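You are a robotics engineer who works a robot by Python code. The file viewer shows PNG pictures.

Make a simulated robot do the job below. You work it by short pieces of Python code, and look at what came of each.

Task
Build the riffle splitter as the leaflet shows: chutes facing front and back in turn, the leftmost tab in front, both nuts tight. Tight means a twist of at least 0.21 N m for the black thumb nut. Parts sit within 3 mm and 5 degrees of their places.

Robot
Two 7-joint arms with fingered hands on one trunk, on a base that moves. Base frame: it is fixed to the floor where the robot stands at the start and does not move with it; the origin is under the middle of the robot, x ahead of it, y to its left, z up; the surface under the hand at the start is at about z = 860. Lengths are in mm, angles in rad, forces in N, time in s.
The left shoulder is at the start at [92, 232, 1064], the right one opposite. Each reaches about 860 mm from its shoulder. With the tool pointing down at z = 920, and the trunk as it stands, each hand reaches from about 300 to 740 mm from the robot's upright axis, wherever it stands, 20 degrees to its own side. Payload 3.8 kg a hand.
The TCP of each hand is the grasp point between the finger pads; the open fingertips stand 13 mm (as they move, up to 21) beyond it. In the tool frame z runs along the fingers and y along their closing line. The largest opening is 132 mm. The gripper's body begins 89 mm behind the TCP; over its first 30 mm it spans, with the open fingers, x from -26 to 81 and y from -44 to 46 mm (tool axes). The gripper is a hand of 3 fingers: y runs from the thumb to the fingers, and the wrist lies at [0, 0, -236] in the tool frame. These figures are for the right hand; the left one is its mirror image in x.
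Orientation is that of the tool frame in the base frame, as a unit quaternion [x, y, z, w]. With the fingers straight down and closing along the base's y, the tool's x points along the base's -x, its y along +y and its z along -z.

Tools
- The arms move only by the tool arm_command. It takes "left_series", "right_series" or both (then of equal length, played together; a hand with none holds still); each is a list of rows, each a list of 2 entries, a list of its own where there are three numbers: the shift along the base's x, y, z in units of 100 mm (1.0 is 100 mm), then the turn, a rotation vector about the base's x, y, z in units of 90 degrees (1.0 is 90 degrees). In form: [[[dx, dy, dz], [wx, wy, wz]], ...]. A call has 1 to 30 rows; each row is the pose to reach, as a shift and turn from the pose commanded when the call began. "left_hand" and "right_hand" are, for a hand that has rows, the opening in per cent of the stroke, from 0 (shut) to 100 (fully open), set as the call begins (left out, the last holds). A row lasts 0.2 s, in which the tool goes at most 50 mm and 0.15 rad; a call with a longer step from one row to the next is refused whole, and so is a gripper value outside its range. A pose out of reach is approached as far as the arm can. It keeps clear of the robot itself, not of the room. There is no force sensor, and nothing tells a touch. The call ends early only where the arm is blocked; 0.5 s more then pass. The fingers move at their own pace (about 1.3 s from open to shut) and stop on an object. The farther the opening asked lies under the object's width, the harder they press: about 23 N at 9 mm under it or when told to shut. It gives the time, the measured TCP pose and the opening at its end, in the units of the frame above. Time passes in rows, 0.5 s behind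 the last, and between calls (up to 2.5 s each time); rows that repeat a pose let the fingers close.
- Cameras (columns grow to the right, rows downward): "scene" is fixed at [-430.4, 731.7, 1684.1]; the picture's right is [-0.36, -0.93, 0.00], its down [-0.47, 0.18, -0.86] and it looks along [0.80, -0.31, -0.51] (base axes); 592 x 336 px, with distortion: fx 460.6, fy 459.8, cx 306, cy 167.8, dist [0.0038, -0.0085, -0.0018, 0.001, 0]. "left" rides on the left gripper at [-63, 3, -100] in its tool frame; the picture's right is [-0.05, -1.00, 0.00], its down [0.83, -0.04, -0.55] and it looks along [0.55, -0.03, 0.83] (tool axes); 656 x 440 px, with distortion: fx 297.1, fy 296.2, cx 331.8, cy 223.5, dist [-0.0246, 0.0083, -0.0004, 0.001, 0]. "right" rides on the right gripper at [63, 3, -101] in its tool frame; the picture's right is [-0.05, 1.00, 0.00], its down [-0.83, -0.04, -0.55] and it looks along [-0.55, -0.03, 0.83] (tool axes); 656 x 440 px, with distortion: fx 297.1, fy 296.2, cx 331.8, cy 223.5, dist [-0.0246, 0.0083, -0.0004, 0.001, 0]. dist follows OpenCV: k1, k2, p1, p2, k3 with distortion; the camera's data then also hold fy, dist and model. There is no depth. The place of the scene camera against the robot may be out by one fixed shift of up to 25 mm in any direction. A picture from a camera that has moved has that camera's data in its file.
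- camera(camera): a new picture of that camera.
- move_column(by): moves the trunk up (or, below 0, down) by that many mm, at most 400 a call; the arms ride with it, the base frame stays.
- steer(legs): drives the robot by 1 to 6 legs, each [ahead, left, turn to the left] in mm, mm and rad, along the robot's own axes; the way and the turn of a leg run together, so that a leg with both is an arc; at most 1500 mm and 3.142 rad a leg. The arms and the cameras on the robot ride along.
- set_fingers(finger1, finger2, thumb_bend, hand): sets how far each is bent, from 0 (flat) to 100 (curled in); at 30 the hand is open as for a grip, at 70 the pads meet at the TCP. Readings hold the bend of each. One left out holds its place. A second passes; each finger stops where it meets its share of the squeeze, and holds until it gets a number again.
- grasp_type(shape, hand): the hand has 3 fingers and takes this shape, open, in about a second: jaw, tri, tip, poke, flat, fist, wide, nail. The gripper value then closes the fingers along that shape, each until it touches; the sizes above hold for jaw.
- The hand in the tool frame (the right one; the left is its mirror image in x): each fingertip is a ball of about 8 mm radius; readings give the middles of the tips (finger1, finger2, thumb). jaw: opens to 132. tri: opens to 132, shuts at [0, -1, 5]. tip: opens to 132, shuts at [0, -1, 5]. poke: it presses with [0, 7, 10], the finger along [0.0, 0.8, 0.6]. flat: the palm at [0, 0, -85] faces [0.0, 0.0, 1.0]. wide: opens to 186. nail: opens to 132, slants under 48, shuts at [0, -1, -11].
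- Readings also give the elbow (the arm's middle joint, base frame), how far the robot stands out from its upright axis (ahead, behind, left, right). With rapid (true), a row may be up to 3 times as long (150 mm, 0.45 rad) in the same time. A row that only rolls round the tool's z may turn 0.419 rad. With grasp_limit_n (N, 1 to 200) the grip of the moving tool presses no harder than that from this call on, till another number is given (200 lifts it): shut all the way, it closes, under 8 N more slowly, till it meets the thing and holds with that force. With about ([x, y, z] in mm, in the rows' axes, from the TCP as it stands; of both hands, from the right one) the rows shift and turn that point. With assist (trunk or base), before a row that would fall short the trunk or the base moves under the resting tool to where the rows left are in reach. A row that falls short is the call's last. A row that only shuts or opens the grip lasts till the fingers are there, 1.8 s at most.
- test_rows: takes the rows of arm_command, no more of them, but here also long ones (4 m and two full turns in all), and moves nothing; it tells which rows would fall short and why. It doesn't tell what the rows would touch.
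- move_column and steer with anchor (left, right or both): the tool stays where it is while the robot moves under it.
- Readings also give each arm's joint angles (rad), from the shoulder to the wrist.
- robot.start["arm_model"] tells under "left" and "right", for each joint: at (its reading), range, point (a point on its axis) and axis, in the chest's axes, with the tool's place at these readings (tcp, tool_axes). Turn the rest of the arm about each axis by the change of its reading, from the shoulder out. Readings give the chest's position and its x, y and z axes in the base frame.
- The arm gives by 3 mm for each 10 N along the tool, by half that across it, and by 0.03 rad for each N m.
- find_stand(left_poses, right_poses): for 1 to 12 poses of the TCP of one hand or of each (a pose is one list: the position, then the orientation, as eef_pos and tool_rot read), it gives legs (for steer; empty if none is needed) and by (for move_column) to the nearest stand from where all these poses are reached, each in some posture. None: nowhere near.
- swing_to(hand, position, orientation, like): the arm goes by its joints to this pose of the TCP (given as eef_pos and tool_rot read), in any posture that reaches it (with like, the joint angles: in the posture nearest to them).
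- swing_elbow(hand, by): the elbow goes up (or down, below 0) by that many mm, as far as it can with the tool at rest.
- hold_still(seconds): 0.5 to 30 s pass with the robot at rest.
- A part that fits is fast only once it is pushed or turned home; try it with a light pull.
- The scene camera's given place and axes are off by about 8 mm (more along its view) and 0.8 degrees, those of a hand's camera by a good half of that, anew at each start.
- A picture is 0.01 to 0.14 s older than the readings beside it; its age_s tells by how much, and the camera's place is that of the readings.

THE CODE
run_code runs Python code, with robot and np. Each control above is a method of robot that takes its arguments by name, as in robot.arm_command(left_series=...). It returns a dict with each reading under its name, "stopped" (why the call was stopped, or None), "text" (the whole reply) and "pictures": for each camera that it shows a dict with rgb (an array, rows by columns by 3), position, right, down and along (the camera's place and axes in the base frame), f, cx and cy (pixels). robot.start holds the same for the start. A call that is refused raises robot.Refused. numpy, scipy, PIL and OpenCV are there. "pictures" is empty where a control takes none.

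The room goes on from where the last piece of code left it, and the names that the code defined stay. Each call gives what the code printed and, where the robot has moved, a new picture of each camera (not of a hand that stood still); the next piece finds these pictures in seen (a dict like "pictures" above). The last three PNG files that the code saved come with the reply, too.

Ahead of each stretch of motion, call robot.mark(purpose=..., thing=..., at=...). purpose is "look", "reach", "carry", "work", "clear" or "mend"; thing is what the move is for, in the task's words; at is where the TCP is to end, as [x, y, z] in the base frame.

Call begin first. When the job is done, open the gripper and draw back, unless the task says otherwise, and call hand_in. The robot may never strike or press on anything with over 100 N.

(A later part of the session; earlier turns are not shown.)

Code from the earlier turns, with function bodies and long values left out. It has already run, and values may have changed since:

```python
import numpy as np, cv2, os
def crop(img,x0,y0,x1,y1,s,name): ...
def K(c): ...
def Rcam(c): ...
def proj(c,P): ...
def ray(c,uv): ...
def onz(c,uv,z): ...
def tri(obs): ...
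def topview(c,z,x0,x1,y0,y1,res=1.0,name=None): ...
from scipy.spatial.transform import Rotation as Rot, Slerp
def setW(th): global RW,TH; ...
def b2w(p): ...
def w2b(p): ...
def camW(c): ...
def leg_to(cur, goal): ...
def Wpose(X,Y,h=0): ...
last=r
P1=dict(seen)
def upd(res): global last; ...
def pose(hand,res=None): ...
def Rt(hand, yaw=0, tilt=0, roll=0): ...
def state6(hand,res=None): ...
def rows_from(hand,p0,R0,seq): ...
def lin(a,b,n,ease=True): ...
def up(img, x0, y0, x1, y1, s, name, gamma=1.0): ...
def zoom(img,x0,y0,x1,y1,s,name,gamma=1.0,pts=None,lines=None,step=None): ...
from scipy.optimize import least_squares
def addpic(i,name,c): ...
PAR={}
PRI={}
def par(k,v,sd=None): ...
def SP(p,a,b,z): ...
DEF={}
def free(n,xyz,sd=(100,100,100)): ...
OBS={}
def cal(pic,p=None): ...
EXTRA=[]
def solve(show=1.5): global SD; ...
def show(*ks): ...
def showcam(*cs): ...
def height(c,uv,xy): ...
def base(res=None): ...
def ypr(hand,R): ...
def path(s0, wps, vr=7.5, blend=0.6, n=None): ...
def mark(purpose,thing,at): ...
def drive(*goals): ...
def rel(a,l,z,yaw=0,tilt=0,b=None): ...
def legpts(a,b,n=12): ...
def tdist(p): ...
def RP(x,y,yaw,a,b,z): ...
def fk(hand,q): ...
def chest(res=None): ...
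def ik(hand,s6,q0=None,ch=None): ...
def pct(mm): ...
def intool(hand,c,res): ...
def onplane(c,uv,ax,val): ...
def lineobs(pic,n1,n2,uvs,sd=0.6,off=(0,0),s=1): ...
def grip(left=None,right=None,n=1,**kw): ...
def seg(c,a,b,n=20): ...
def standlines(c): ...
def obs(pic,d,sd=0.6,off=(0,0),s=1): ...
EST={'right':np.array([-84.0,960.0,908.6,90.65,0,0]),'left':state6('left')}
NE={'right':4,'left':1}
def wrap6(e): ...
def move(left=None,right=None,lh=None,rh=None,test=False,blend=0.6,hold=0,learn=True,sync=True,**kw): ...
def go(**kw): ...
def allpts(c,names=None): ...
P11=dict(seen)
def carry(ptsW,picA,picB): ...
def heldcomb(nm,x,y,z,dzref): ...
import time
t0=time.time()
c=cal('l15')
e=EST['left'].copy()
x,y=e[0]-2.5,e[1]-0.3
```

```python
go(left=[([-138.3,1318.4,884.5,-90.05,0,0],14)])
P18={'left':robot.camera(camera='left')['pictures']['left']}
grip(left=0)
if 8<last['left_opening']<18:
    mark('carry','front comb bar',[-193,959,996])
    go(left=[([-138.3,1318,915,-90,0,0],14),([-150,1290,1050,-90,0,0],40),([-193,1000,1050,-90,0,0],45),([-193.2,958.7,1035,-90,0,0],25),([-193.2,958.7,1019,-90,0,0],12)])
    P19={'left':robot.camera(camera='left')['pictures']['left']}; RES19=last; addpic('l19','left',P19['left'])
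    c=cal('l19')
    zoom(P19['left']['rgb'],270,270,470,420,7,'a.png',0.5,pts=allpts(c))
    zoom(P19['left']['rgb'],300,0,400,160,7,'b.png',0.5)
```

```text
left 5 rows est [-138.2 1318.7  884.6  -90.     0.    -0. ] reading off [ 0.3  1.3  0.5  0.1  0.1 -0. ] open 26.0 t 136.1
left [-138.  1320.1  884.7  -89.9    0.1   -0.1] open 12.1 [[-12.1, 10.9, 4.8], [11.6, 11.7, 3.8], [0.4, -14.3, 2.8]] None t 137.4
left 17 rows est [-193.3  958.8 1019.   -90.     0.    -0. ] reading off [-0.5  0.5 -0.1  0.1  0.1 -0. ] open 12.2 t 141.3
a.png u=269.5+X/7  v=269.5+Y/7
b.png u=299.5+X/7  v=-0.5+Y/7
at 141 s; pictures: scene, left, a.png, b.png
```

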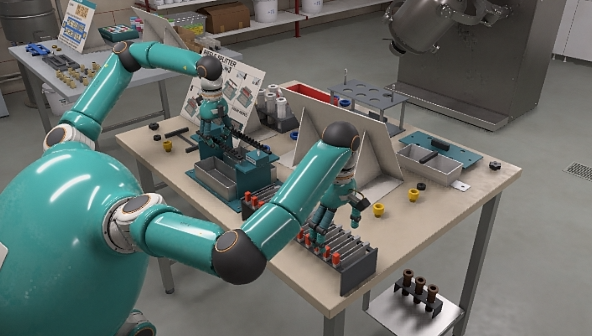

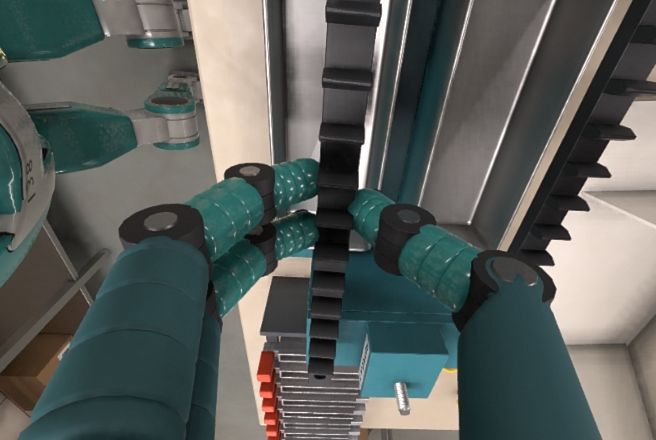

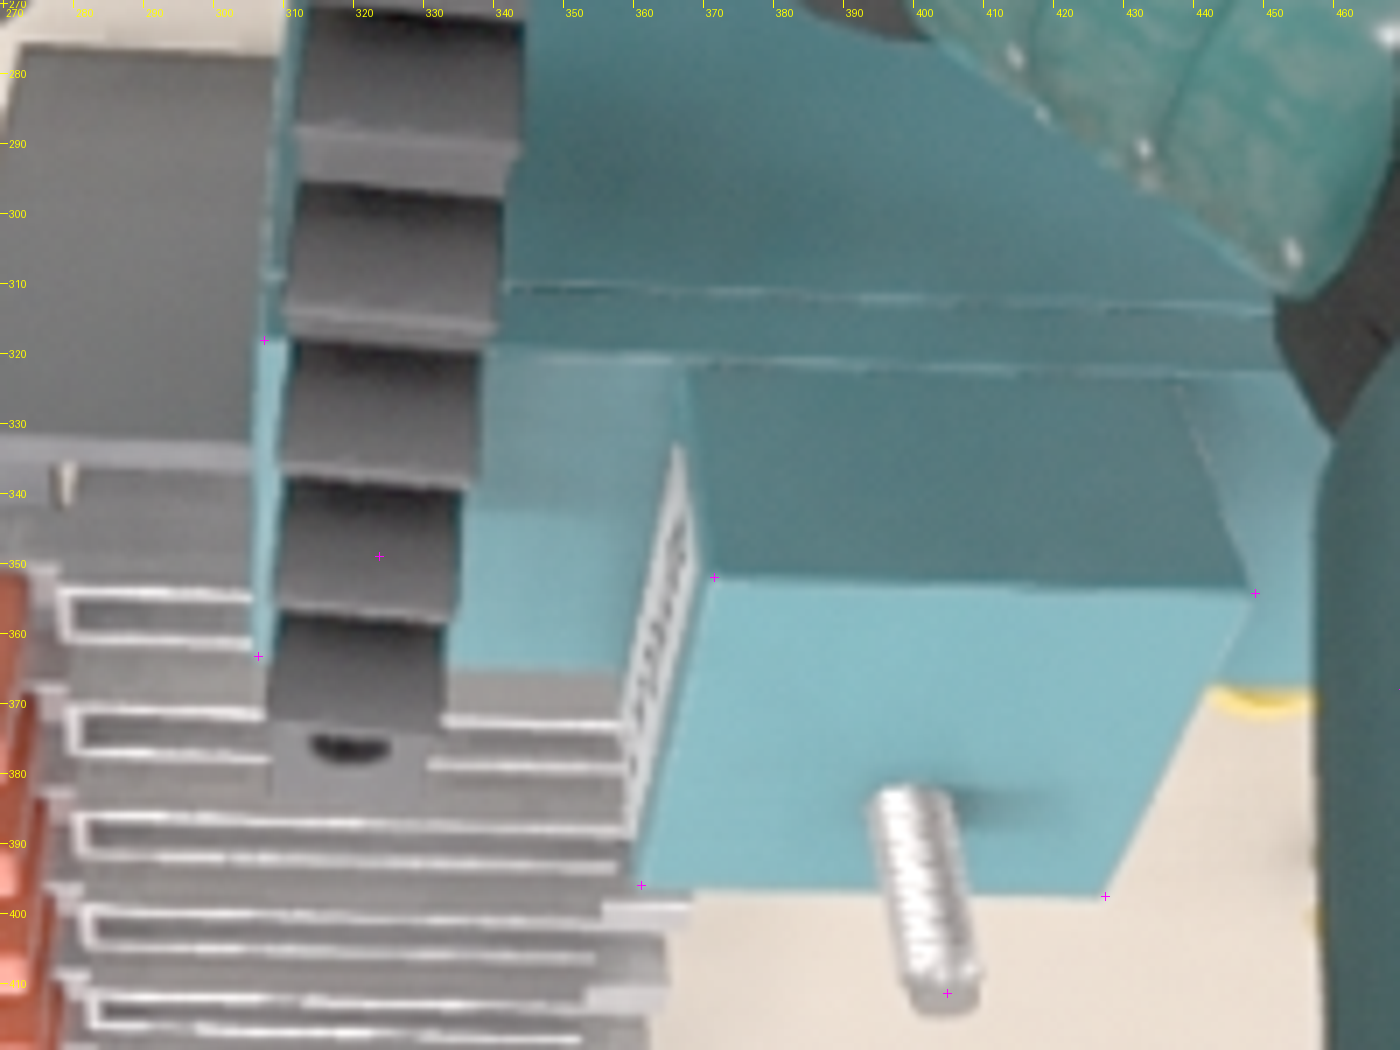

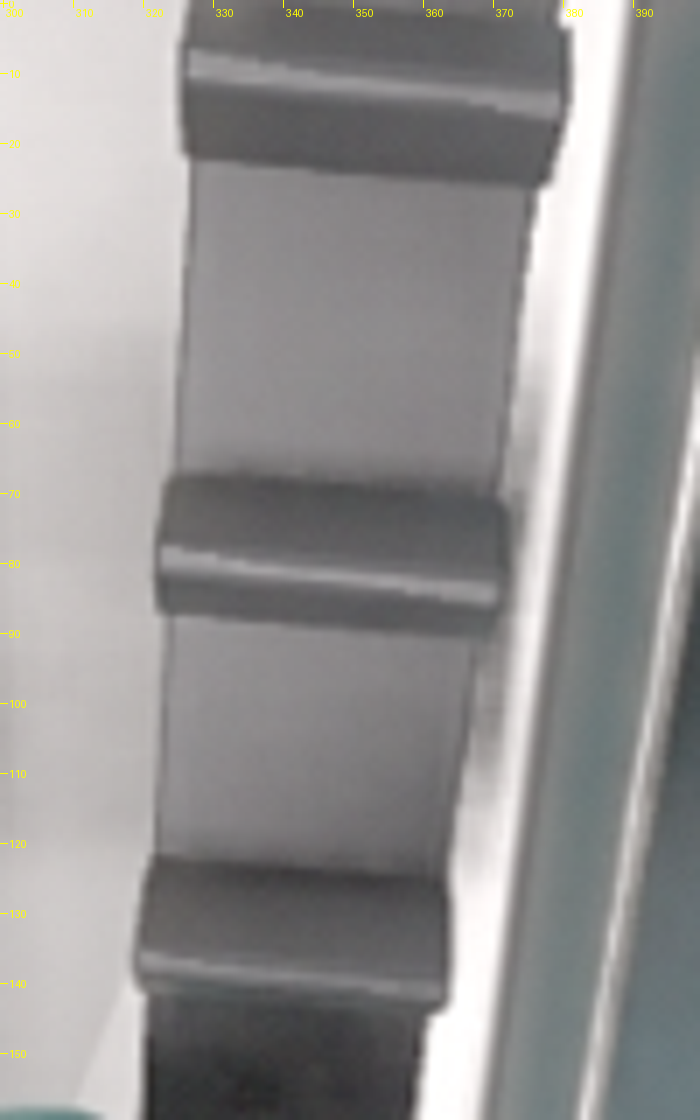

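```python
def lsolve(keys,pics,extra=(),show_=1.5):
    keys=list(keys)+[f'{pc}_{a}{i}' for pc in pics for a in 'tr' for i in range(3) if f'{pc}_{a}{i}' in PAR]
    bypic={}
    for (pic,n),(uv,sd) in OBS.items():
        if pic in pics: bypic.setdefault(pic,[]).append((n,uv,sd))
    sc_=np.array([PRI[k][1] for k in keys]); mu=np.array([PRI[k][0] for k in keys]); p=dict(PAR)
    def res(x):
        p.update(zip(keys,x)); out=[]
        for pic,l in bypic.items():
            e=(proj(cal(pic,p),[DEF[n](p) for n,_,_ in l])-np.array([u for _,u,_ in l]))/np.array([s for _,_,s in l])[:,None]
            out.append((e/(1+(e/3)**2)**0.25).ravel())
        for f in extra: out.append(np.atleast_1d(f(p)).ravel())
        out.append((x-mu)/sc_); return np.concatenate(out)
    s=least_squares(res,np.array([PAR[k] for k in keys]),x_scale=sc_)
    PAR.update(zip(keys,s.x)); SD.update(zip(keys,np.sqrt(np.diag(np.linalg.inv(s.jac.T@s.jac)))))
    for pic,l in bypic.items():
        for n,uv,sd in l:
            e=proj(cal(pic),DEF[n](PAR))[0]-uv
            if np.abs(e).max()>show_: print('  res',pic,n,e)
    print('cost',round(s.cost,1))
heldcomb('H2',-191,959,1018,0); n0=len(EXTRA)
obs('l19',dict(H2FR=(272,795),H2t12=(356,730),H2t11=(367,612),bkiFR=(713,579),bkiBR=(1250,594),bkoFR=(640,887),bkoBR=(1104,898),studR=(944,997),shiFR=(259,339)),off=(269.5,269.5),s=7)
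obs('l19',dict(H2t2=(374,83),H2t3=(330,577),H2t4=(291,977)),0.8,off=(299.5,-.5),s=7)
lineobs('l19','H2FL','H2FR',[(187,283),(158,800)],off=(299.5,-.5),s=7); lineobs('l19','H2BL','H2BR',[(524,283),(453,800)],off=(299.5,-.5),s=7)
lineobs('l19','H2BL','H2BR',[(428,765)],off=(269.5,269.5),s=7)
lineobs('l19','shiFR','shiBR',[(600,358),(1100,369)],off=(269.5,269.5),s=7); lineobs('l19','shoFR','shoBR',[(540,669)],off=(269.5,269.5),s=7)
lsolve(['H2'+k for k in ('x','y','z','yaw','rx','ry')],['l19'],EXTRA[n0:])
show('H2x','H2y','H2z'); print(np.degrees([PAR['H2rx'],PAR['H2ry'],PAR['H2yaw']]))
for s_ in 'RL': print(s_,DEF['H2u'+s_](PAR),DEF['pinF'+s_](PAR))
```

```text
cost 4.0
H2x=-191.3±0.3, H2y=957.9±0.5, H2z=1018.6±0.6
[-0.7 -2.5 -0.6]
R [-192.2  843.5 1013.1] [-190.8  844.4 1003. ]
L [-189.8 1072.2 1010.2] [-190.9 1073.1 1003. ]
at 141 s; pictures: none, as the robot has not moved
```

```python
e=EST['left'].copy(); x,y=e[0]+0.1,e[1]+0.9
go(left=[([x,y,1014,e[3]+0.6,-0.5,0],4),([x,y,996.3,e[3]+0.6,-0.5,0],3.5)],learn=False)
```

```text
left 8 rows est [-193.2  959.7  996.3  -89.4   -0.5    0. ] reading off [ 0.7 -1.1  2.3 -0.1 -0.1  0.1] open 12.1 t 143.0
at 143 s; pictures: scene, left
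```

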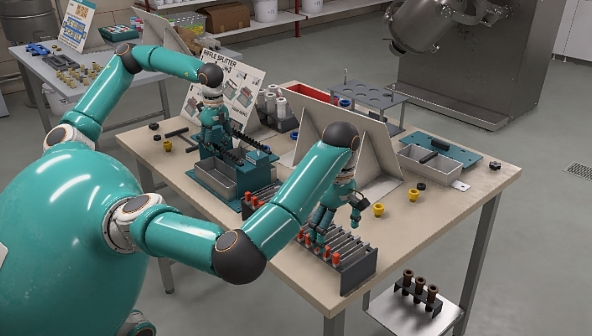

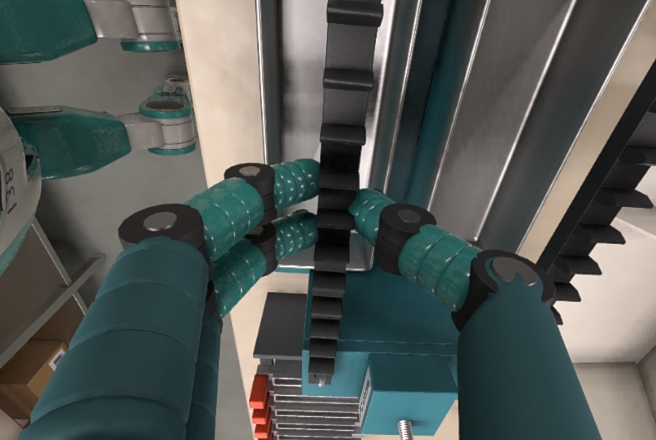

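```python
I=P11['right']['rgb']
zoom(I,130,70,360,260,6,'a.png',0.6)
zoom(I,190,240,370,440,6,'b.png',0.6)
zoom(P1['right']['rgb'],100,0,260,145,8,'c.png',0.6)
```

```text
a.png u=129.5+X/6  v=69.5+Y/6
b.png u=189.5+X/6  v=239.5+Y/6
c.png u=99.5+X/8  v=-0.5+Y/8
at 143 s; pictures: a.png, b.png, c.png
```

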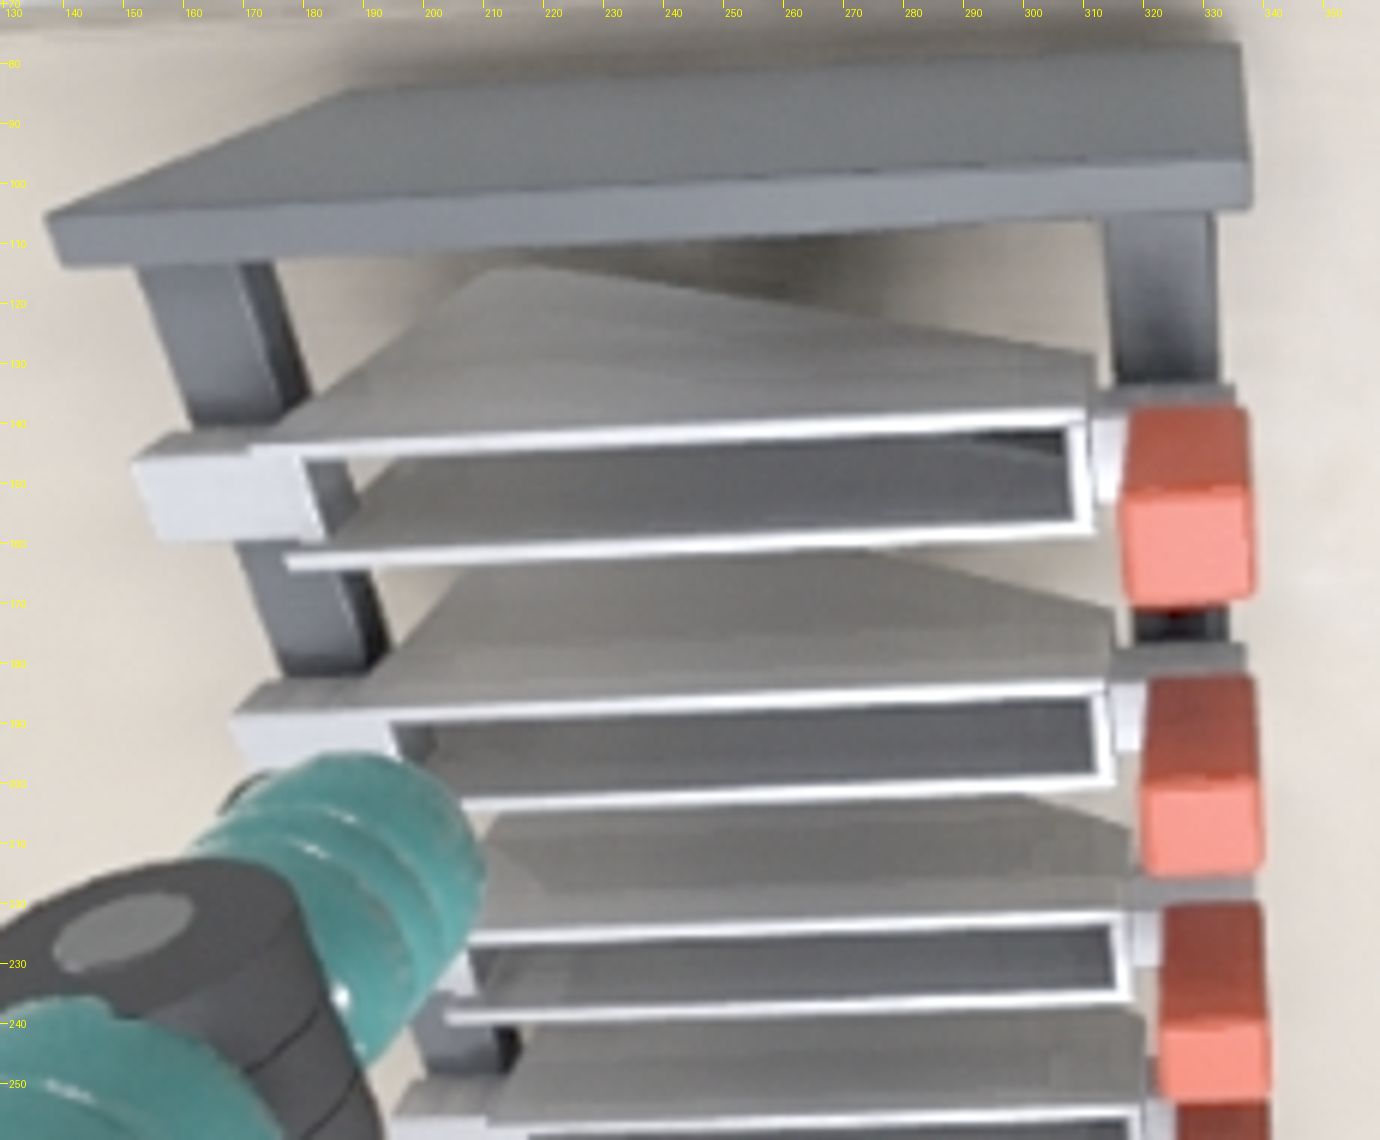

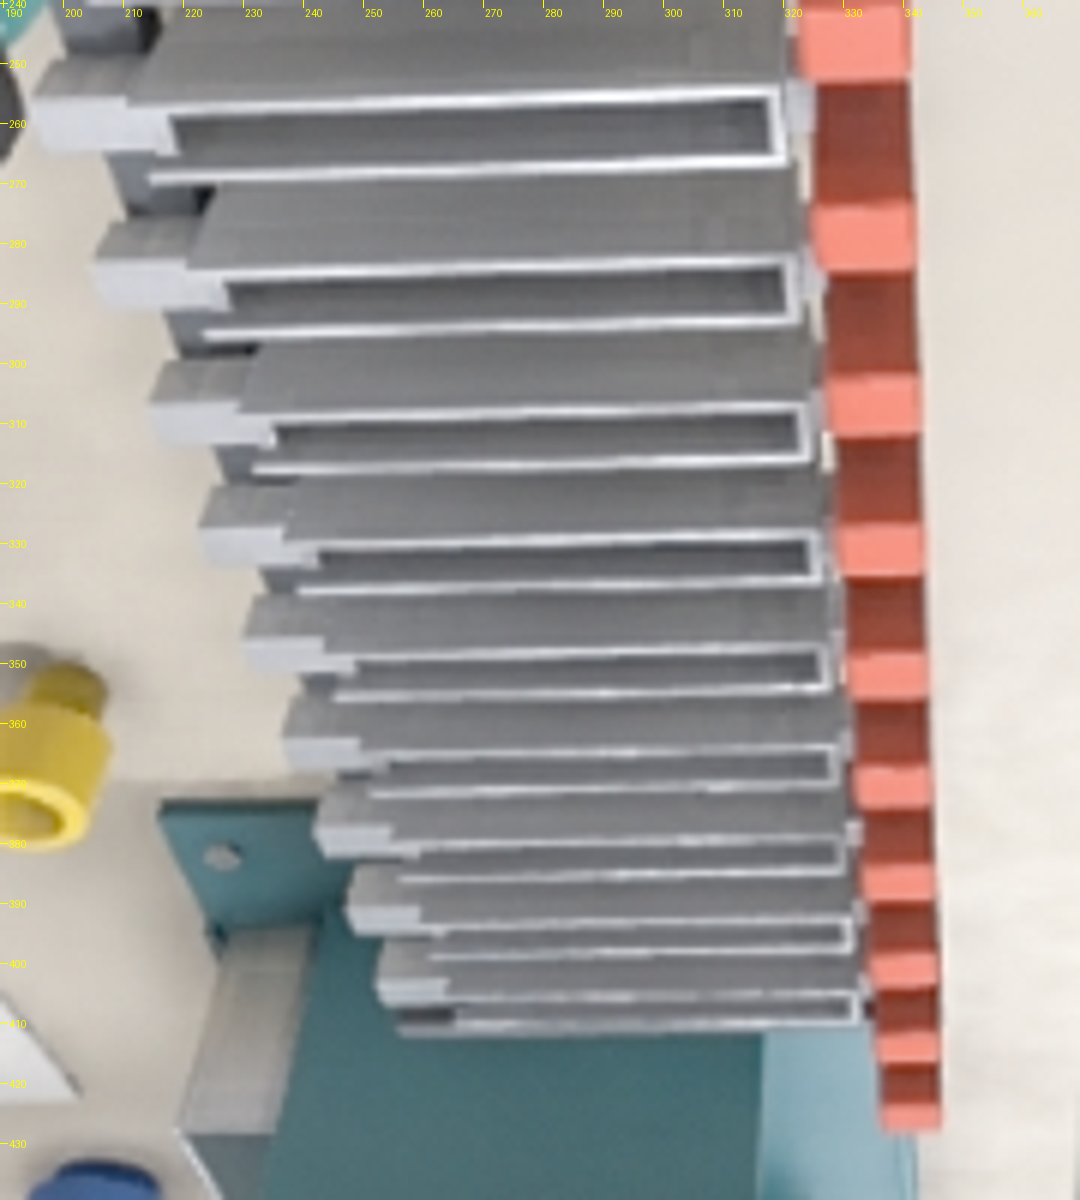

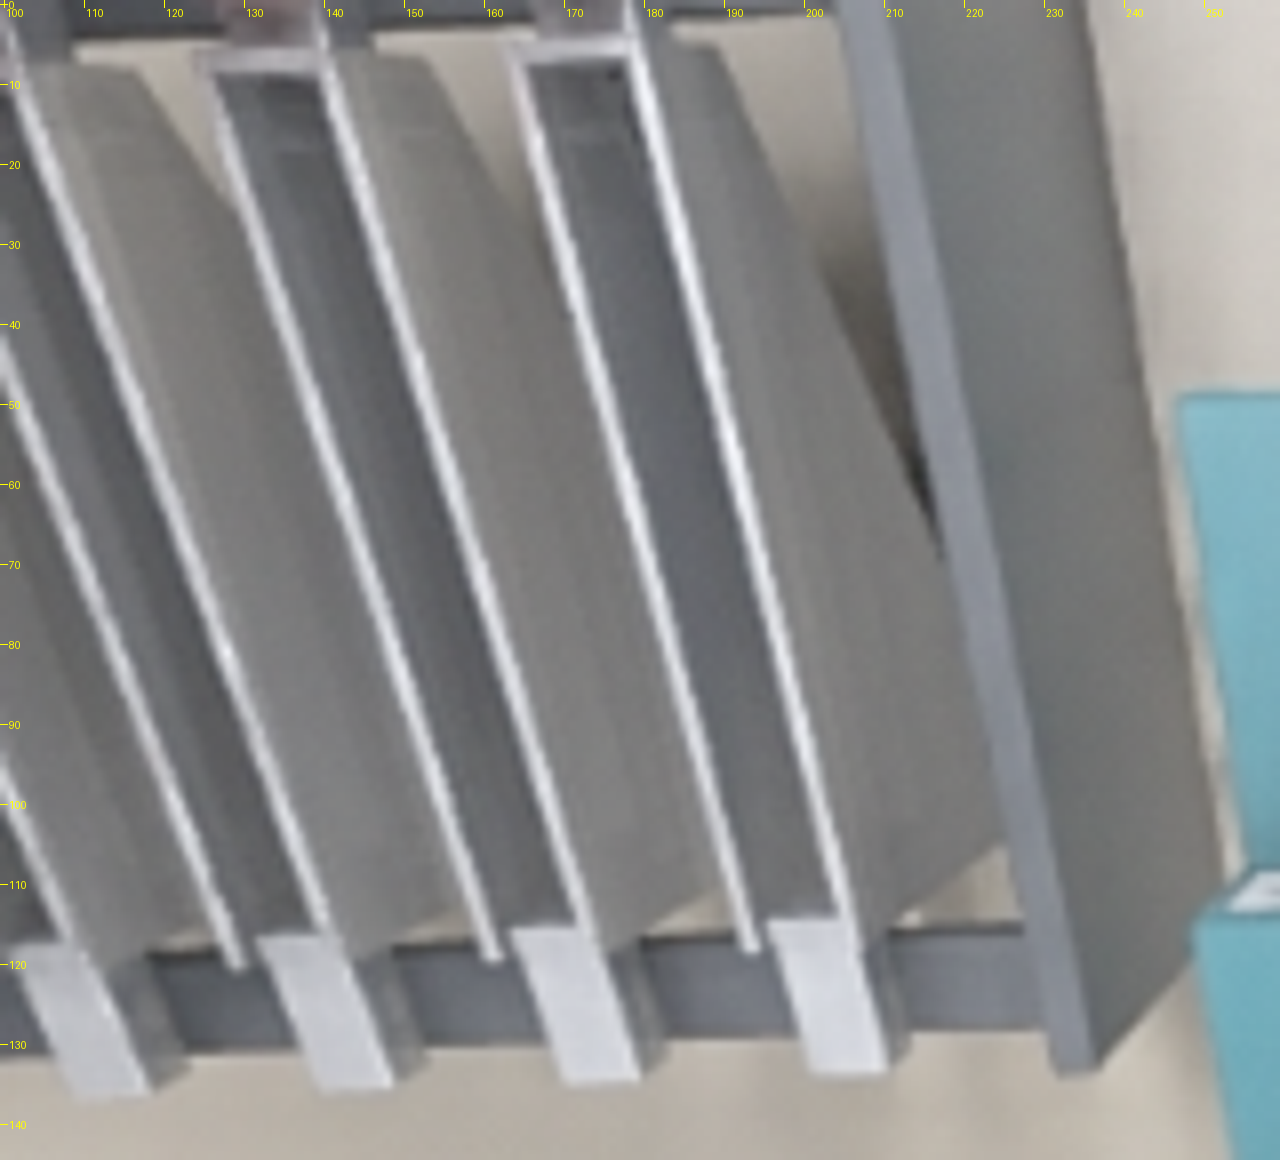

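```python
CH=dict(ba=45,bw=7.2,bt=12,la=58,lw=5,lt=8,ta=52,tx=6,ty=6,tt=36,tb=8,d1=10,d2=55,a2=36,li=41)
for k,v in CH.items(): par('c_'+k,v,8)
par('zrail',933,15)
def chpt(p,n):
    g=lambda k:p['c_'+k]
    sb=-1 if n[-1]=='R' else (1 if n[-1]=='L' else 0); k=n[:-1]
    return np.array({'tabF':(-g('ta')-g('tx'),sb*g('ty'),g('tt')),'tabB':(-g('ta')+g('tx'),sb*g('ty'),g('tt')),'tab':(-g('ta'),0,g('tt')),
      'tbF':(-g('ta')-g('tx'),sb*g('ty'),g('tb')),'tbB':(-g('ta')+g('tx'),sb*g('ty'),g('tb')),
      'lug0F':(-g('la'),sb*g('lw'),0),'lug0B':(g('la'),sb*g('lw'),0),'lugB':(g('la'),sb*g('lw'),g('lt')),'lugI':(g('li'),sb*g('lw'),g('lt')),
      'bodF':(-g('ba'),sb*g('bw'),g('bt')),'bodB':(g('ba'),sb*g('bw'),g('bt')),
      'heel':(-g('ba'),sb*g('bw'),-g('d1')),'spF':(g('a2'),sb*g('bw'),-g('d2')),'spB':(g('ba'),sb*g('bw'),-g('d2'))}[k],float)
CPN=[k+s for k in 'tabF tabB tbF tbB lug0F lug0B lugB lugI bodF bodB heel spF spB'.split() for s in 'RL']+['tabC']
for i in range(12):
    par(f'q{i}x',-190,4); par(f'q{i}y',398+31.25*i,6); par(f'q{i}yaw',0,0.015)
    for n in CPN: DEF[f'q{i}{n}']=lambda p,i=i,n=n:(lambda v:RP(p[f'q{i}x'],p[f'q{i}y'],p[f'q{i}yaw'],v[0],v[1],p['zrail']+v[2]))(chpt(p,n))
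def qobs(pic,i,d,**kw): obs(pic,{f'q{i}{k}':v for k,v in d.items()},**kw)
A_=dict(off=(129.5,69.5),s=6)
qobs('r11',0,dict(tabBR=(1119,489),tabFR=(1252,486),tabBL=(1126,609),tabFL=(1257,602),tbBR=(1128,408),tbFR=(1247,406),lug0FR=(1236,384),lugBR=(131,462),lugBL=(159,541),lug0BR=(168,434),bodBR=(248,446),bodFR=(1086,407),bodBL=(287,570),bodFL=(1094,534),heelR=(1092,355),spFR=(535,266),spBR=(484,269)),**A_)
qobs('r11',1,dict(tabBR=(1141,782),tabFR=(1260,778),tabBL=(1145,878),tabFL=(1264,873),lugBR=(229,715),lug0BR=(265,684),bodFR=(1109,679),bodFL=(1115,786),heelR=(1114,609),lug0FR=(1246,644),tbFR=(1256,675)),**A_)
qobs('r11',2,dict(tabBR=(1159,1022),tabFR=(1268,1018),tabBL=(1163,1102),tabFL=(1271,1098),bodFR=(1127,910),bodFL=(1134,1001),bodBL=(446,1023),heelR=(1130,829)),**A_)
for i,t,l in zip(range(3,12),[(864,236),(872,404),(881,550),(888,676),(895,786),(899,884),(904,968),(907,1046),(911,1117)],[(30,97),(93,259),(148,403),(198,529),(243,640),(283,739),(313,826),(346,907),(376,979)]):
    qobs('r11',i,dict(tabC=t,lugBR=l),off=(189.5,239.5),s=6)
obs('r11',dict(baseBR=(158,814),boltBR=(223,857),cap4=(27,815)),off=(189.5,239.5),s=6)
for i,t in enumerate([(848,673),(772,618),(699,567),(630,518),(562,470),(496,426),(432,380),(370,338),(310,297),(252,257),(196,219),(142,178)]): qobs('s3',i,dict(tabC=t),sd=0.8,off=(229.5,169.5),s=8)
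C_=dict(off=(99.5,-.5),s=8)
qobs('r1',11,dict(lugBR=(809,1076),lugBL=(888,1074),lugIR=(767,920),bodFR=(507,42),bodFL=(643,38),bodBR=(745,954),lug0BL=(912,1045),heelL=(718,48)),**C_)
qobs('r1',10,dict(lugBR=(562,1085),lugBL=(641,1082),lugIR=(510,928),bodBR=(485,963),bodFR=(198,50),lug0BL=(668,1055),heelL=(424,58)),**C_)
qobs('r1',9,dict(lugBR=(317,1093),lugBL=(395,1090),lugIR=(257,936),bodBR=(227,971)),**C_)
qobs('l13',11,dict(tabBL=(67,1000),tabBR=(68,1047),bodFL=(107,889),bodFR=(112,940)),off=(259.5,199.5),s=7)
qobs('l13',10,dict(tabBL=(74,1109),tabBR=(77,1151),bodFL=(118,996),bodFR=(121,1044)),off=(259.5,199.5),s=7)
qobs('l19',11,dict(bodFL=(56,587),bodFR=(60,644)),off=(269.5,269.5),s=7)
qobs('l19',10,dict(bodFL=(66,704),bodFR=(69,756),lugBL=(693,905)),off=(269.5,269.5),s=7); OBS.pop(('l19','q10lugBL'))
qobs('l19',11,dict(),off=(269.5,269.5),s=7)
t0=time.time(); solve(); print(time.time()-t0)
show(*['c_'+k for k in CH],'zrail','zt','zs'); showcam('left','right')
for i in range(12): print(i,DEF[f'q{i}tabC'](PAR),round(PAR[f'q{i}x'],1),round(PAR[f'q{i}y'],1),round(np.degrees(PAR[f'q{i}yaw']),2))
```

```text
res l2 boltBL [-0.4 -1.7]
  res s3 gFR [-1.6  0. ]
  res r0 gBR [0.9 1.5]
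  res l3 ring2 [-1.6 -0.4]
  res l5 ring2 [ 3.1 -0.2]
cost 95.8 n 744
47.521979570388794
c_ba=43.9±0.1, c_bw=6.9±0.1, c_bt=13.0±0.5, c_la=59.5±0.2, c_lw=4.8±0.1, c_lt=8.8±0.5, c_ta=54.4±0.2, c_tx=6.2±0.1, c_ty=5.9±0.1, c_tt=34.8±0.5, c_tb=11.1±0.9, c_d1=5.5±0.8, c_d2=60.1±1.2, c_a2=36.8±0.6, c_li=40.9±0.3, zrail=933.1±1.7, zt=860.5±1.9, zs=989.6±1.6
left_t0=-0.6±0.6, left_t1=1.0±1.1, left_t2=3.4±1.3, left_r0=-0.0027±0.0016, left_r1=0.0065±0.0017, left_r2=-0.0036±0.0017
right_t0=2.4±0.7, right_t1=0.6±1.0, right_t2=-2.1±1.4, right_r0=-0.0017±0.0015, right_r1=0.0066±0.0016, right_r2=-0.0051±0.0016
0 [-243.8  398.5  967.9] -189.4 398.5 -0.03
1 [-243.9  429.4  967.9] -189.4 429.4 0.01
2 [-243.8  460.3  967.9] -189.4 460.2 -0.04
3 [-243.9  491.   967.9] -189.5 490.9 -0.07
4 [-243.7  522.   967.9] -189.3 521.9 -0.14
5 [-243.6  553.3  967.9] -189.2 553.2 -0.14
6 [-243.6  584.6  967.9] -189.2 584.5 -0.12
7 [-243.7  615.6  967.9] -189.3 615.5 -0.1
8 [-243.5  646.9  967.9] -189.1 646.8 -0.13
9 [-243.1  677.   967.9] -188.6 676.8 -0.16
10 [-243.2  708.7  967.9] -188.8 708.2 -0.47
11 [-243.2  739.6  967.9] -188.7 739.2 -0.39
at 143 s; pictures: none, as the robot has not moved
```

```python
mark('clear','front comb bar',[-193,960,1110])
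grip(left=100)
ch0=chest()
res=upd(robot.move_column(by=115,anchor='right'))
print(res['text'])
print(chest(),ch0); print(state6('left'),state6('right'),EST)
```

```text
left [-192.4  959.3  995.5  -89.5   -0.6   -0. ] open 131.9 [[-11.9, 73.4, 4.7], [12.6, 74.1, 4.8], [0.0, -74.9, 3.6]] None t 144.9
time_s: 147.3
left_eef_pos: [827.8, 520.9, 1111.0]
left_tool_rot: [-0.186, 0.982, 0.001, 0.003]
left_opening: 131.9
left_shape: jaw
left_bend: [30.0, 30.0, 30.0]
left_fingertips: [[-11.9, 73.4, 4.7], [12.6, 74.1, 4.8], [0.0, -74.9, 3.6]]
left_joint angles: [2.103, 0.808, -1.374, 1.569, -1.169, 1.648, 1.229]
left_elbow: [1034.0, 733.7, 1316.1]
right_eef_pos: [286.1, 369.6, 1024.8]
right_tool_rot: [-0.181, 0.983, 0.0, -0.002]
right_opening: 95.7
right_shape: jaw
right_bend: [41.0, 41.0, 41.0]
right_fingertips: [[11.8, 56.2, 6.2], [-12.2, 55.8, 5.0], [-0.4, -57.5, 3.4]]
right_joint angles: [2.107, 1.848, -1.934, 1.681, -1.283, 1.48, 0.187]
right_elbow: [154.3, 639.3, 1276.9]
trunk travel left (down, up): [-464.0, 17.0]
robot x, y, heading: [621.3, 927.0, -1.2]
stands out: [541.0, 280.0, 377.0, 604.0]
chest position: [621.8, 926.9, 1165.5]
chest axes: [[0.3555, -0.9092, -0.2167], [0.9313, 0.3642, 0.0], [0.0789, -0.2018, 0.9762]]
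(array([-645.7,  910.4, 1165.5]), array([[ 1. , -0. ,  0.2],
       [ 0. ,  1. ,  0. ],
       [-0.2,  0. ,  1. ]])) (array([-599.8,  909.8, 1048.3]), array([[ 0.9, -0. ,  0.5],
       [ 0. ,  1. ,  0. ],
       [-0.5,  0. ,  0.9]]))
[-193.   958.8 1111.   -89.3   -0.4   -0. ] [-243.9  398.7 1024.8   90.1   -0.2    0. ] {'right': array([-242.2,  397.7, 1025. ,   90. ,   -0. ,   -0. ]), 'left': array([-193.2,  959.7,  996.3,  -89.4,   -0.5,    0. ])}
at 147 s; pictures: scene, left
```

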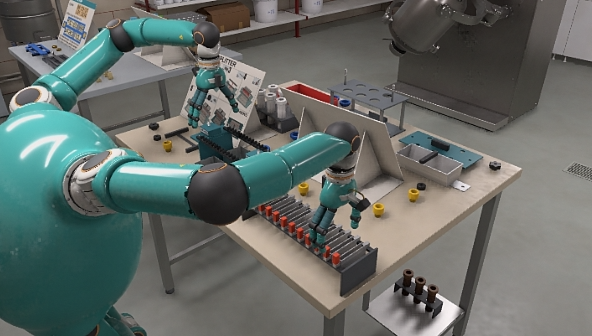

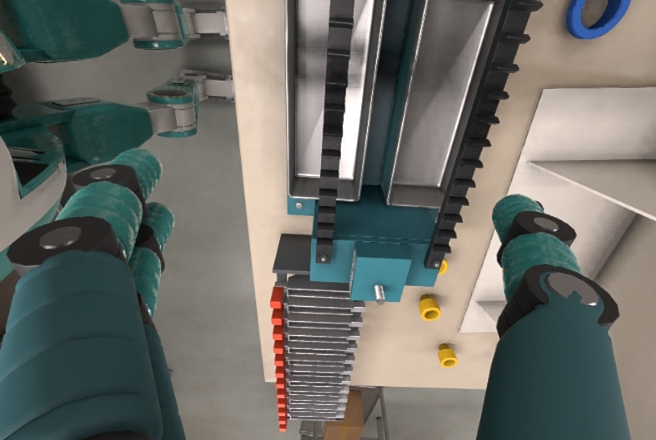

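```python
P20=dict(seen); addpic('l20','left',P20['left'])
EST['left']=np.array([-193.1,959.2,1111.2,-89.35,-0.45,0]); NE['left']=3
EST['right']=(2*EST['right']+state6('right'))/3; NE['right']=3
cp,cR=chest()
poses={'pick0':[-244,398,963,90,0,0],'pick0 up':[-244,398,1050,90,0,0],'pick6 up':[-244,584,1100,90,0,0],'pick11':[-244,740,963,90,0,0],'pick11 up':[-244,740,1135,90,0,0],
 's0 up':[-193,1047,1135,90,0,0],'s0':[-193,1047,1026,90,0,0],'s10 up':[-193,887,1135,90,0,0],'s1 up':[-84.5,1031,1135,270,0,0],'s1':[-84.5,1031,1026,270,0,0],'s11':[-84.5,871,1026,270,0,0]}
with np.printoptions(precision=2):
  for dx,dy in ((0,0),(60,0),(70,30),(90,30),(60,60)):
    print(dx,dy)
    for k,s in poses.items():
        q0=np.array(last['right_joint angles']); 
        if s[1]>800: q0=np.array([2.0,0.6,-1.5,1.0,-1.2,1.5,0.9 if s[3]==90 else -2.2])
        q,e,J=ik('right',np.array(s,float),q0,(cp+[dx,dy,0],cR))
        print('   ',k,q,round(e,1),int(np.linalg.norm(J[5]-J[1])))
```

```text
0 0
    pick0 [ 2.    1.82 -2.01  1.71 -1.29  1.29  0.19] 0.0 452
    pick0 up [ 2.15  1.85 -1.9   1.65 -1.27  1.56  0.18] 0.0 463
    pick6 up [ 2.31  1.62 -1.83  1.95 -1.13  1.58  0.72] 0.0 398
    pick11 [ 2.1   1.18 -1.85  2.09 -1.31  1.17  1.22] 0.0 362
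    pick11 up [ 2.44  1.24 -1.79  1.91 -0.96  1.49  1.05] 0.0 406
    s0 up [ 2.29  0.26 -1.43  0.94 -1.08  1.68  1.19] 0.0 580
    s0 [ 2.13  0.27 -1.51  1.13 -1.18  1.48  1.28] 0.0 555
    s10 up [ 2.21  0.77 -1.45  1.5  -1.08  1.63  1.21] 0.0 493
    s1 up [ 2.26  0.01 -1.55  0.19 -1.11  1.77 -2.45] 23.4 622
    s1 [ 2.09 -0.06 -1.55  0.19 -1.19  1.64 -2.45] 5.8 622
    s11 [ 2.    0.61 -1.54  1.12 -1.24  1.52 -2.22] 0.0 556
60 0
    pick0 [ 2.04  2.02 -2.01  1.91 -1.38  1.34  0.22] 0.0 406
    pick0 up [ 2.16  2.05 -1.85  1.86 -1.32  1.62  0.21] 0.0 419
    pick6 up [ 2.35  1.78 -1.78  2.16 -1.12  1.63  0.82] 0.0 345
    pick11 [ 2.12  1.25 -1.84  2.32 -1.37  1.16  1.39] 0.0 303
    pick11 up [ 2.51  1.33 -1.78  2.12 -0.92  1.47  1.17] 0.0 354
    s0 up [ 2.33  0.35 -1.42  1.24 -1.03  1.61  1.39] 0.0 539
    s0 [ 2.17  0.33 -1.5   1.4  -1.17  1.42  1.49] 0.0 513
    s10 up [ 2.25  0.84 -1.43  1.74 -1.03  1.58  1.38] 0.0 445
    s1 up [ 2.26  0.19 -1.45  0.66 -1.13  1.74 -2.16] 0.0 605
    s1 [ 2.1   0.23 -1.51  0.92 -1.2   1.53 -2.03] 0.0 582
    s11 [ 2.02  0.74 -1.53  1.46 -1.24  1.47 -2.01] 0.0 501
70 30
    pick0 [ 2.03  2.06 -2.02  1.85 -1.38  1.35  0.12] 0.0 421
    pick0 up [ 2.14  2.08 -1.84  1.8  -1.33  1.64  0.12] 0.0 433
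    pick6 up [ 2.33  1.87 -1.76  2.16 -1.14  1.68  0.74] 0.0 346
    pick11 [ 2.11  1.37 -1.86  2.37 -1.39  1.18  1.33] 0.0 288
    pick11 up [ 2.51  1.44 -1.78  2.17 -0.93  1.51  1.14] 0.0 342
    s0 up [ 2.32  0.46 -1.42  1.4  -1.02  1.58  1.44] 0.0 512
    s0 [ 2.16  0.43 -1.5   1.55 -1.18  1.4   1.53] 0.0 484
    s10 up [ 2.24  0.94 -1.42  1.83 -1.02  1.58  1.38] 0.0 424
    s1 up [ 2.24  0.35 -1.45  0.93 -1.11  1.7  -2.06] 0.0 581
    s1 [ 2.09  0.36 -1.52  1.12 -1.2   1.5  -1.97] 0.0 556
    s11 [ 2.01  0.83 -1.53  1.57 -1.24  1.46 -2.01] 0.0 481
90 30
    pick0 [ 2.03  2.13 -2.    1.91 -1.4   1.37  0.12] 0.0 407
    pick0 up [ 2.13  2.15 -1.82  1.85 -1.34  1.66  0.12] 0.0 420
    pick6 up [ 2.33  1.92 -1.73  2.22 -1.13  1.7   0.76] 0.0 329
    pick11 [ 2.12  1.39 -1.85  2.44 -1.4   1.18  1.39] 0.0 268
    pick11 up [ 2.54  1.47 -1.77  2.23 -0.91  1.51  1.18] 0.0 325
    s0 up [ 2.34  0.47 -1.41  1.47 -1.    1.56  1.5 ] 0.0 499
    s0 [ 2.18  0.43 -1.49  1.62 -1.18  1.38  1.59] 0.0 471
    s10 up [ 2.26  0.96 -1.41  1.9  -1.    1.56  1.43] 0.0 408
    s1 up [ 2.25  0.39 -1.44  1.05 -1.1   1.67 -1.98] 0.0 565
    s1 [ 2.1   0.39 -1.51  1.23 -1.2   1.48 -1.89] 0.0 540
    s11 [ 2.02  0.86 -1.53  1.66 -1.24  1.45 -1.95] 0.0 462
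60 60
    pick0 [ 2.02  2.03 -2.03  1.72 -1.34  1.34  0.02] 0.0 449
    pick0 up [ 2.13  2.05 -1.87  1.66 -1.33  1.63  0.01] 0.0 461
    pick6 up [ 2.3   1.9  -1.77  2.08 -1.17  1.7   0.63] 0.0 366
    pick11 [ 2.1   1.45 -1.88  2.34 -1.39  1.19  1.21] 0.0 296
    pick11 up [ 2.48  1.51 -1.78  2.14 -0.97  1.56  1.05] 0.0 349
    s0 up [ 2.3   0.54 -1.43  1.47 -1.03  1.58  1.42] 0.0 500
    s0 [ 2.14  0.51 -1.5   1.62 -1.19  1.4   1.51] 0.0 471
    s10 up [ 2.22  1.02 -1.42  1.85 -1.04  1.6   1.32] 0.0 420
    s1 up [ 2.22  0.43 -1.46  1.   -1.12  1.69 -2.08] 0.0 572
    s1 [ 2.07  0.44 -1.52  1.18 -1.21  1.49 -1.99] 0.0 547
    s11 [ 1.99  0.9  -1.53  1.57 -1.25  1.47 -2.07] 0.0 481
at 147 s; pictures: none, as the robot has not moved
```

```python
mark('reach','first chute',[-243.8,398.5,963])
cur=list(last['robot x, y, heading'])
res=upd(robot.steer(legs=[[65,30,0]],anchor='right'))
print(res['stopped'],base(),state6('left'),state6('right'),res['time_s'])
EST['left']=state6('left'); NE['left']=1
EST['right']=(EST['right']+state6('right'))/2; NE['right']=2
go(left=[([-139,1195,1090,-90,15,0],35)],right=[([-243.8,398.5,992,90,0,0],12)],rh=pct(30))
```

```text
None [-582.8  937.7    0.5] [-128.1  990.5 1110.3  -89.3   -0.4   -0. ] [-244.5  397.8 1025.7   90.1   -0.2   -0.1] 149.8
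left 8 rows est [-139.8 1194.5 1091.   -89.9   15.1    0.1] reading off [-1.6 -0.9  1.9  0.1  0.2  0.1] open 131.9 t 151.9
right 8 rows est [-244.   398.6  992.    90.    -0.1   -0. ] reading off [-0.6  0.2  0.1  0.1 -0.2 -0.1] open 28.8 t 151.9
at 152 s; pictures: scene, right, left
```

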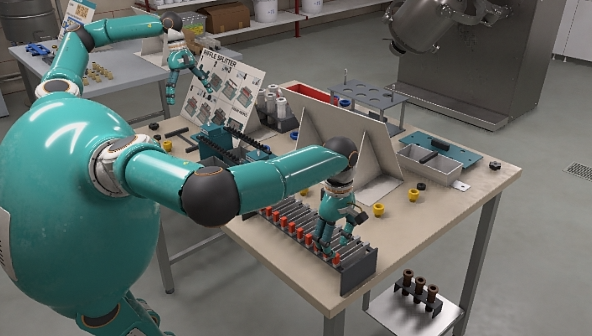

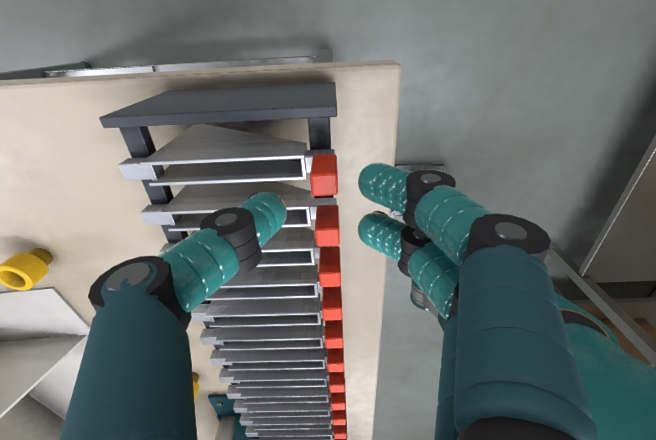

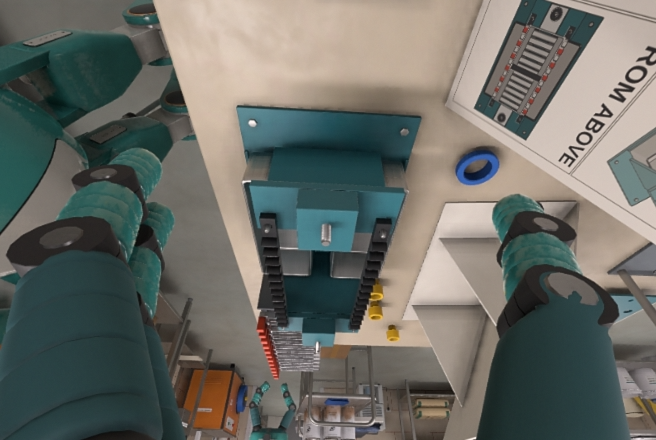

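```python
P21=dict(seen); RES21=last; addpic('r21','right',P21['right']); addpic('l21','left',P21['left'])
VIS=['tabFR','tabFL','tabBR','tabBL','tbFR','tbBR','lug0FR','lugBR','lugBL','lug0BR','bodFR','bodFL','bodBR','bodBL','heelR','spFR','spBR']
c=cal('r21')
zoom(P21['right']['rgb'],105,105,365,255,6,'a.png',0.7,pts=proj(c,[DEF[f'q{i}{n}'](PAR) for i in (0,1) for n in VIS]))
c=cal('l21')
zoom(P21['left']['rgb'],235,170,415,360,7,'b.png',0.55,pts=allpts(c))
```

```text
a.png u=104.5+X/6  v=104.5+Y/6
b.png u=234.5+X/7  v=169.5+Y/7
at 152 s; pictures: a.png, b.png
```

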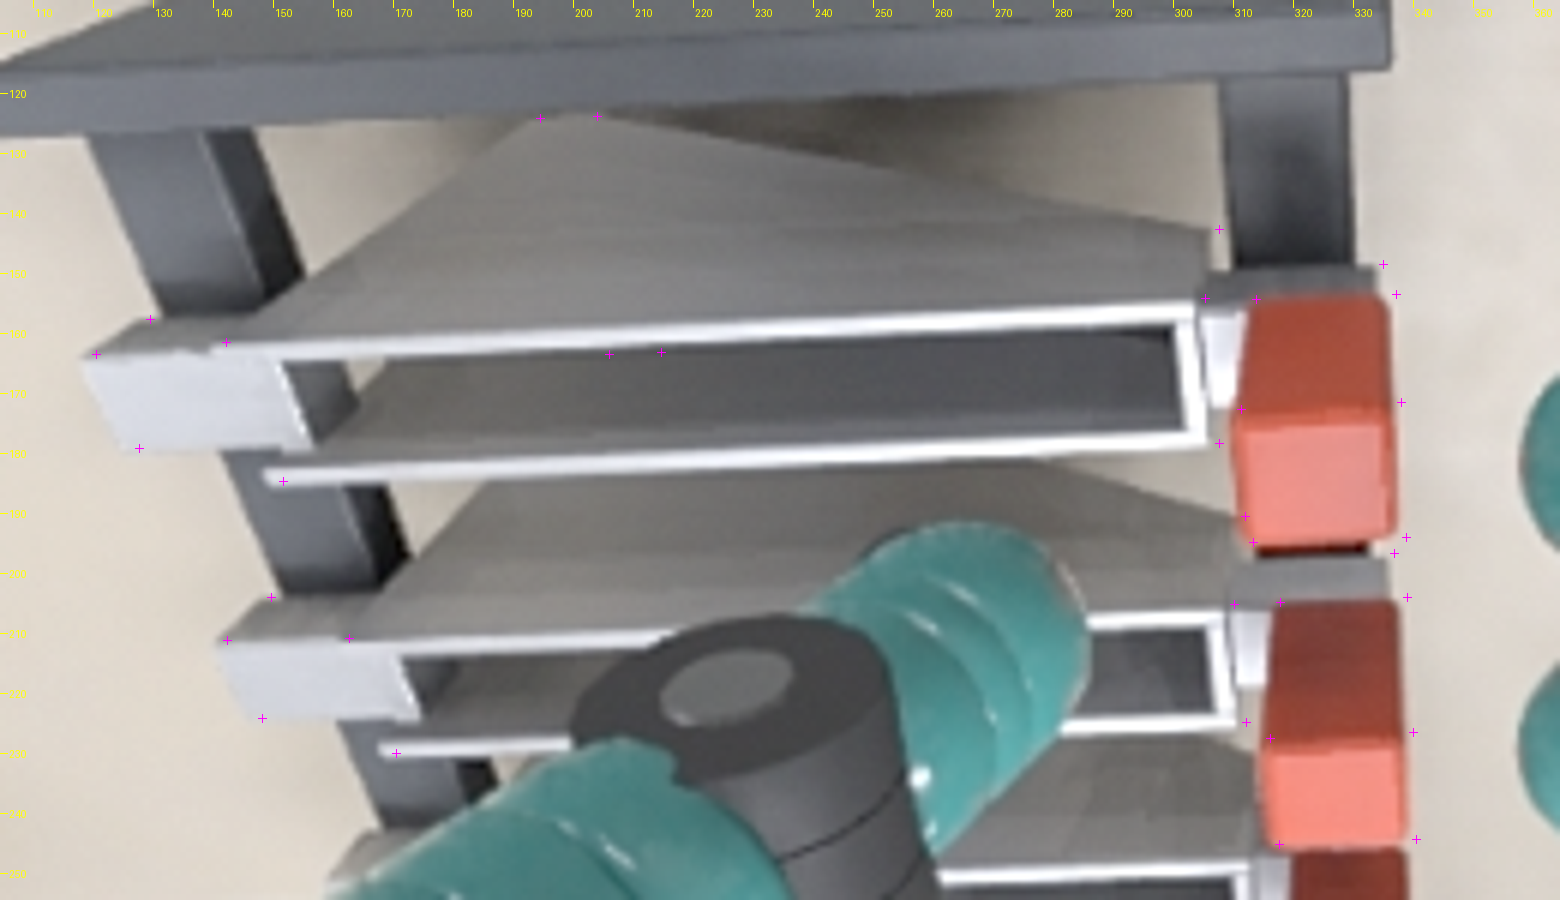

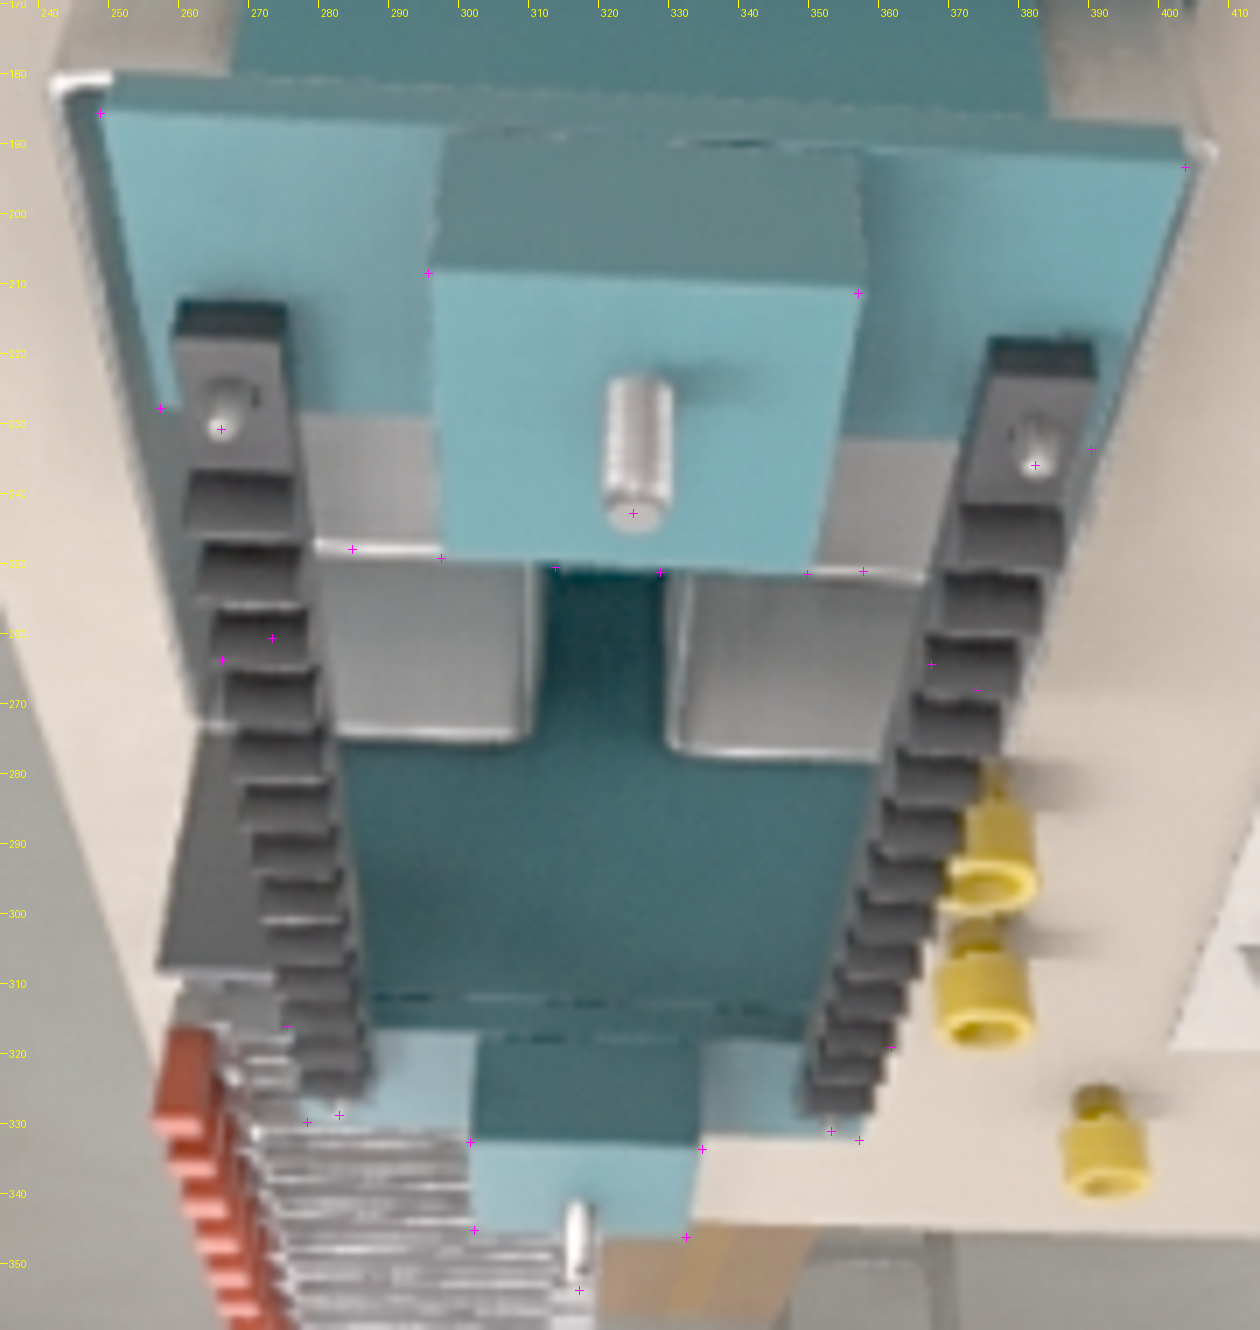

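```python
EST['right'][0]-=0.9
go(right=[([-243.8,398.5,963,90,0,0],12)])
P22={'right':robot.camera(camera='right')['pictures']['right']}; addpic('r22','right',P22['right']); RES22=last
grip(right=0)
P23={'right':robot.camera(camera='right')['pictures']['right']}; addpic('r23','right',P23['right']); RES23=last
for nm,pic,P in (('a.png','r22',P22),('b.png','r23',P23)):
    zoom(P['right']['rgb'],60,110,440,270,4,nm,0.7,pts=proj(cal(pic),[DEF[f'q{i}{n}'](PAR) for i in (0,) for n in VIS]))
```

```text
right 4 rows est [-243.8  398.9  963.1   90.    -0.1   -0. ] reading off [-0.   1.6  0.3  0.1 -0.2 -0.1] open 29.1 t 153.0
right [-243.9  399.9  963.6   89.9   -0.2   -0.1] open 4.8 [[11.5, 13.6, 6.1], [-11.7, 7.1, 5.0], [-0.4, -14.3, 4.4]] None t 154.3
a.png u=59.5+X/4  v=109.5+Y/4
b.png u=59.5+X/4  v=109.5+Y/4
at 154 s; pictures: scene, right, a.png, b.png
```

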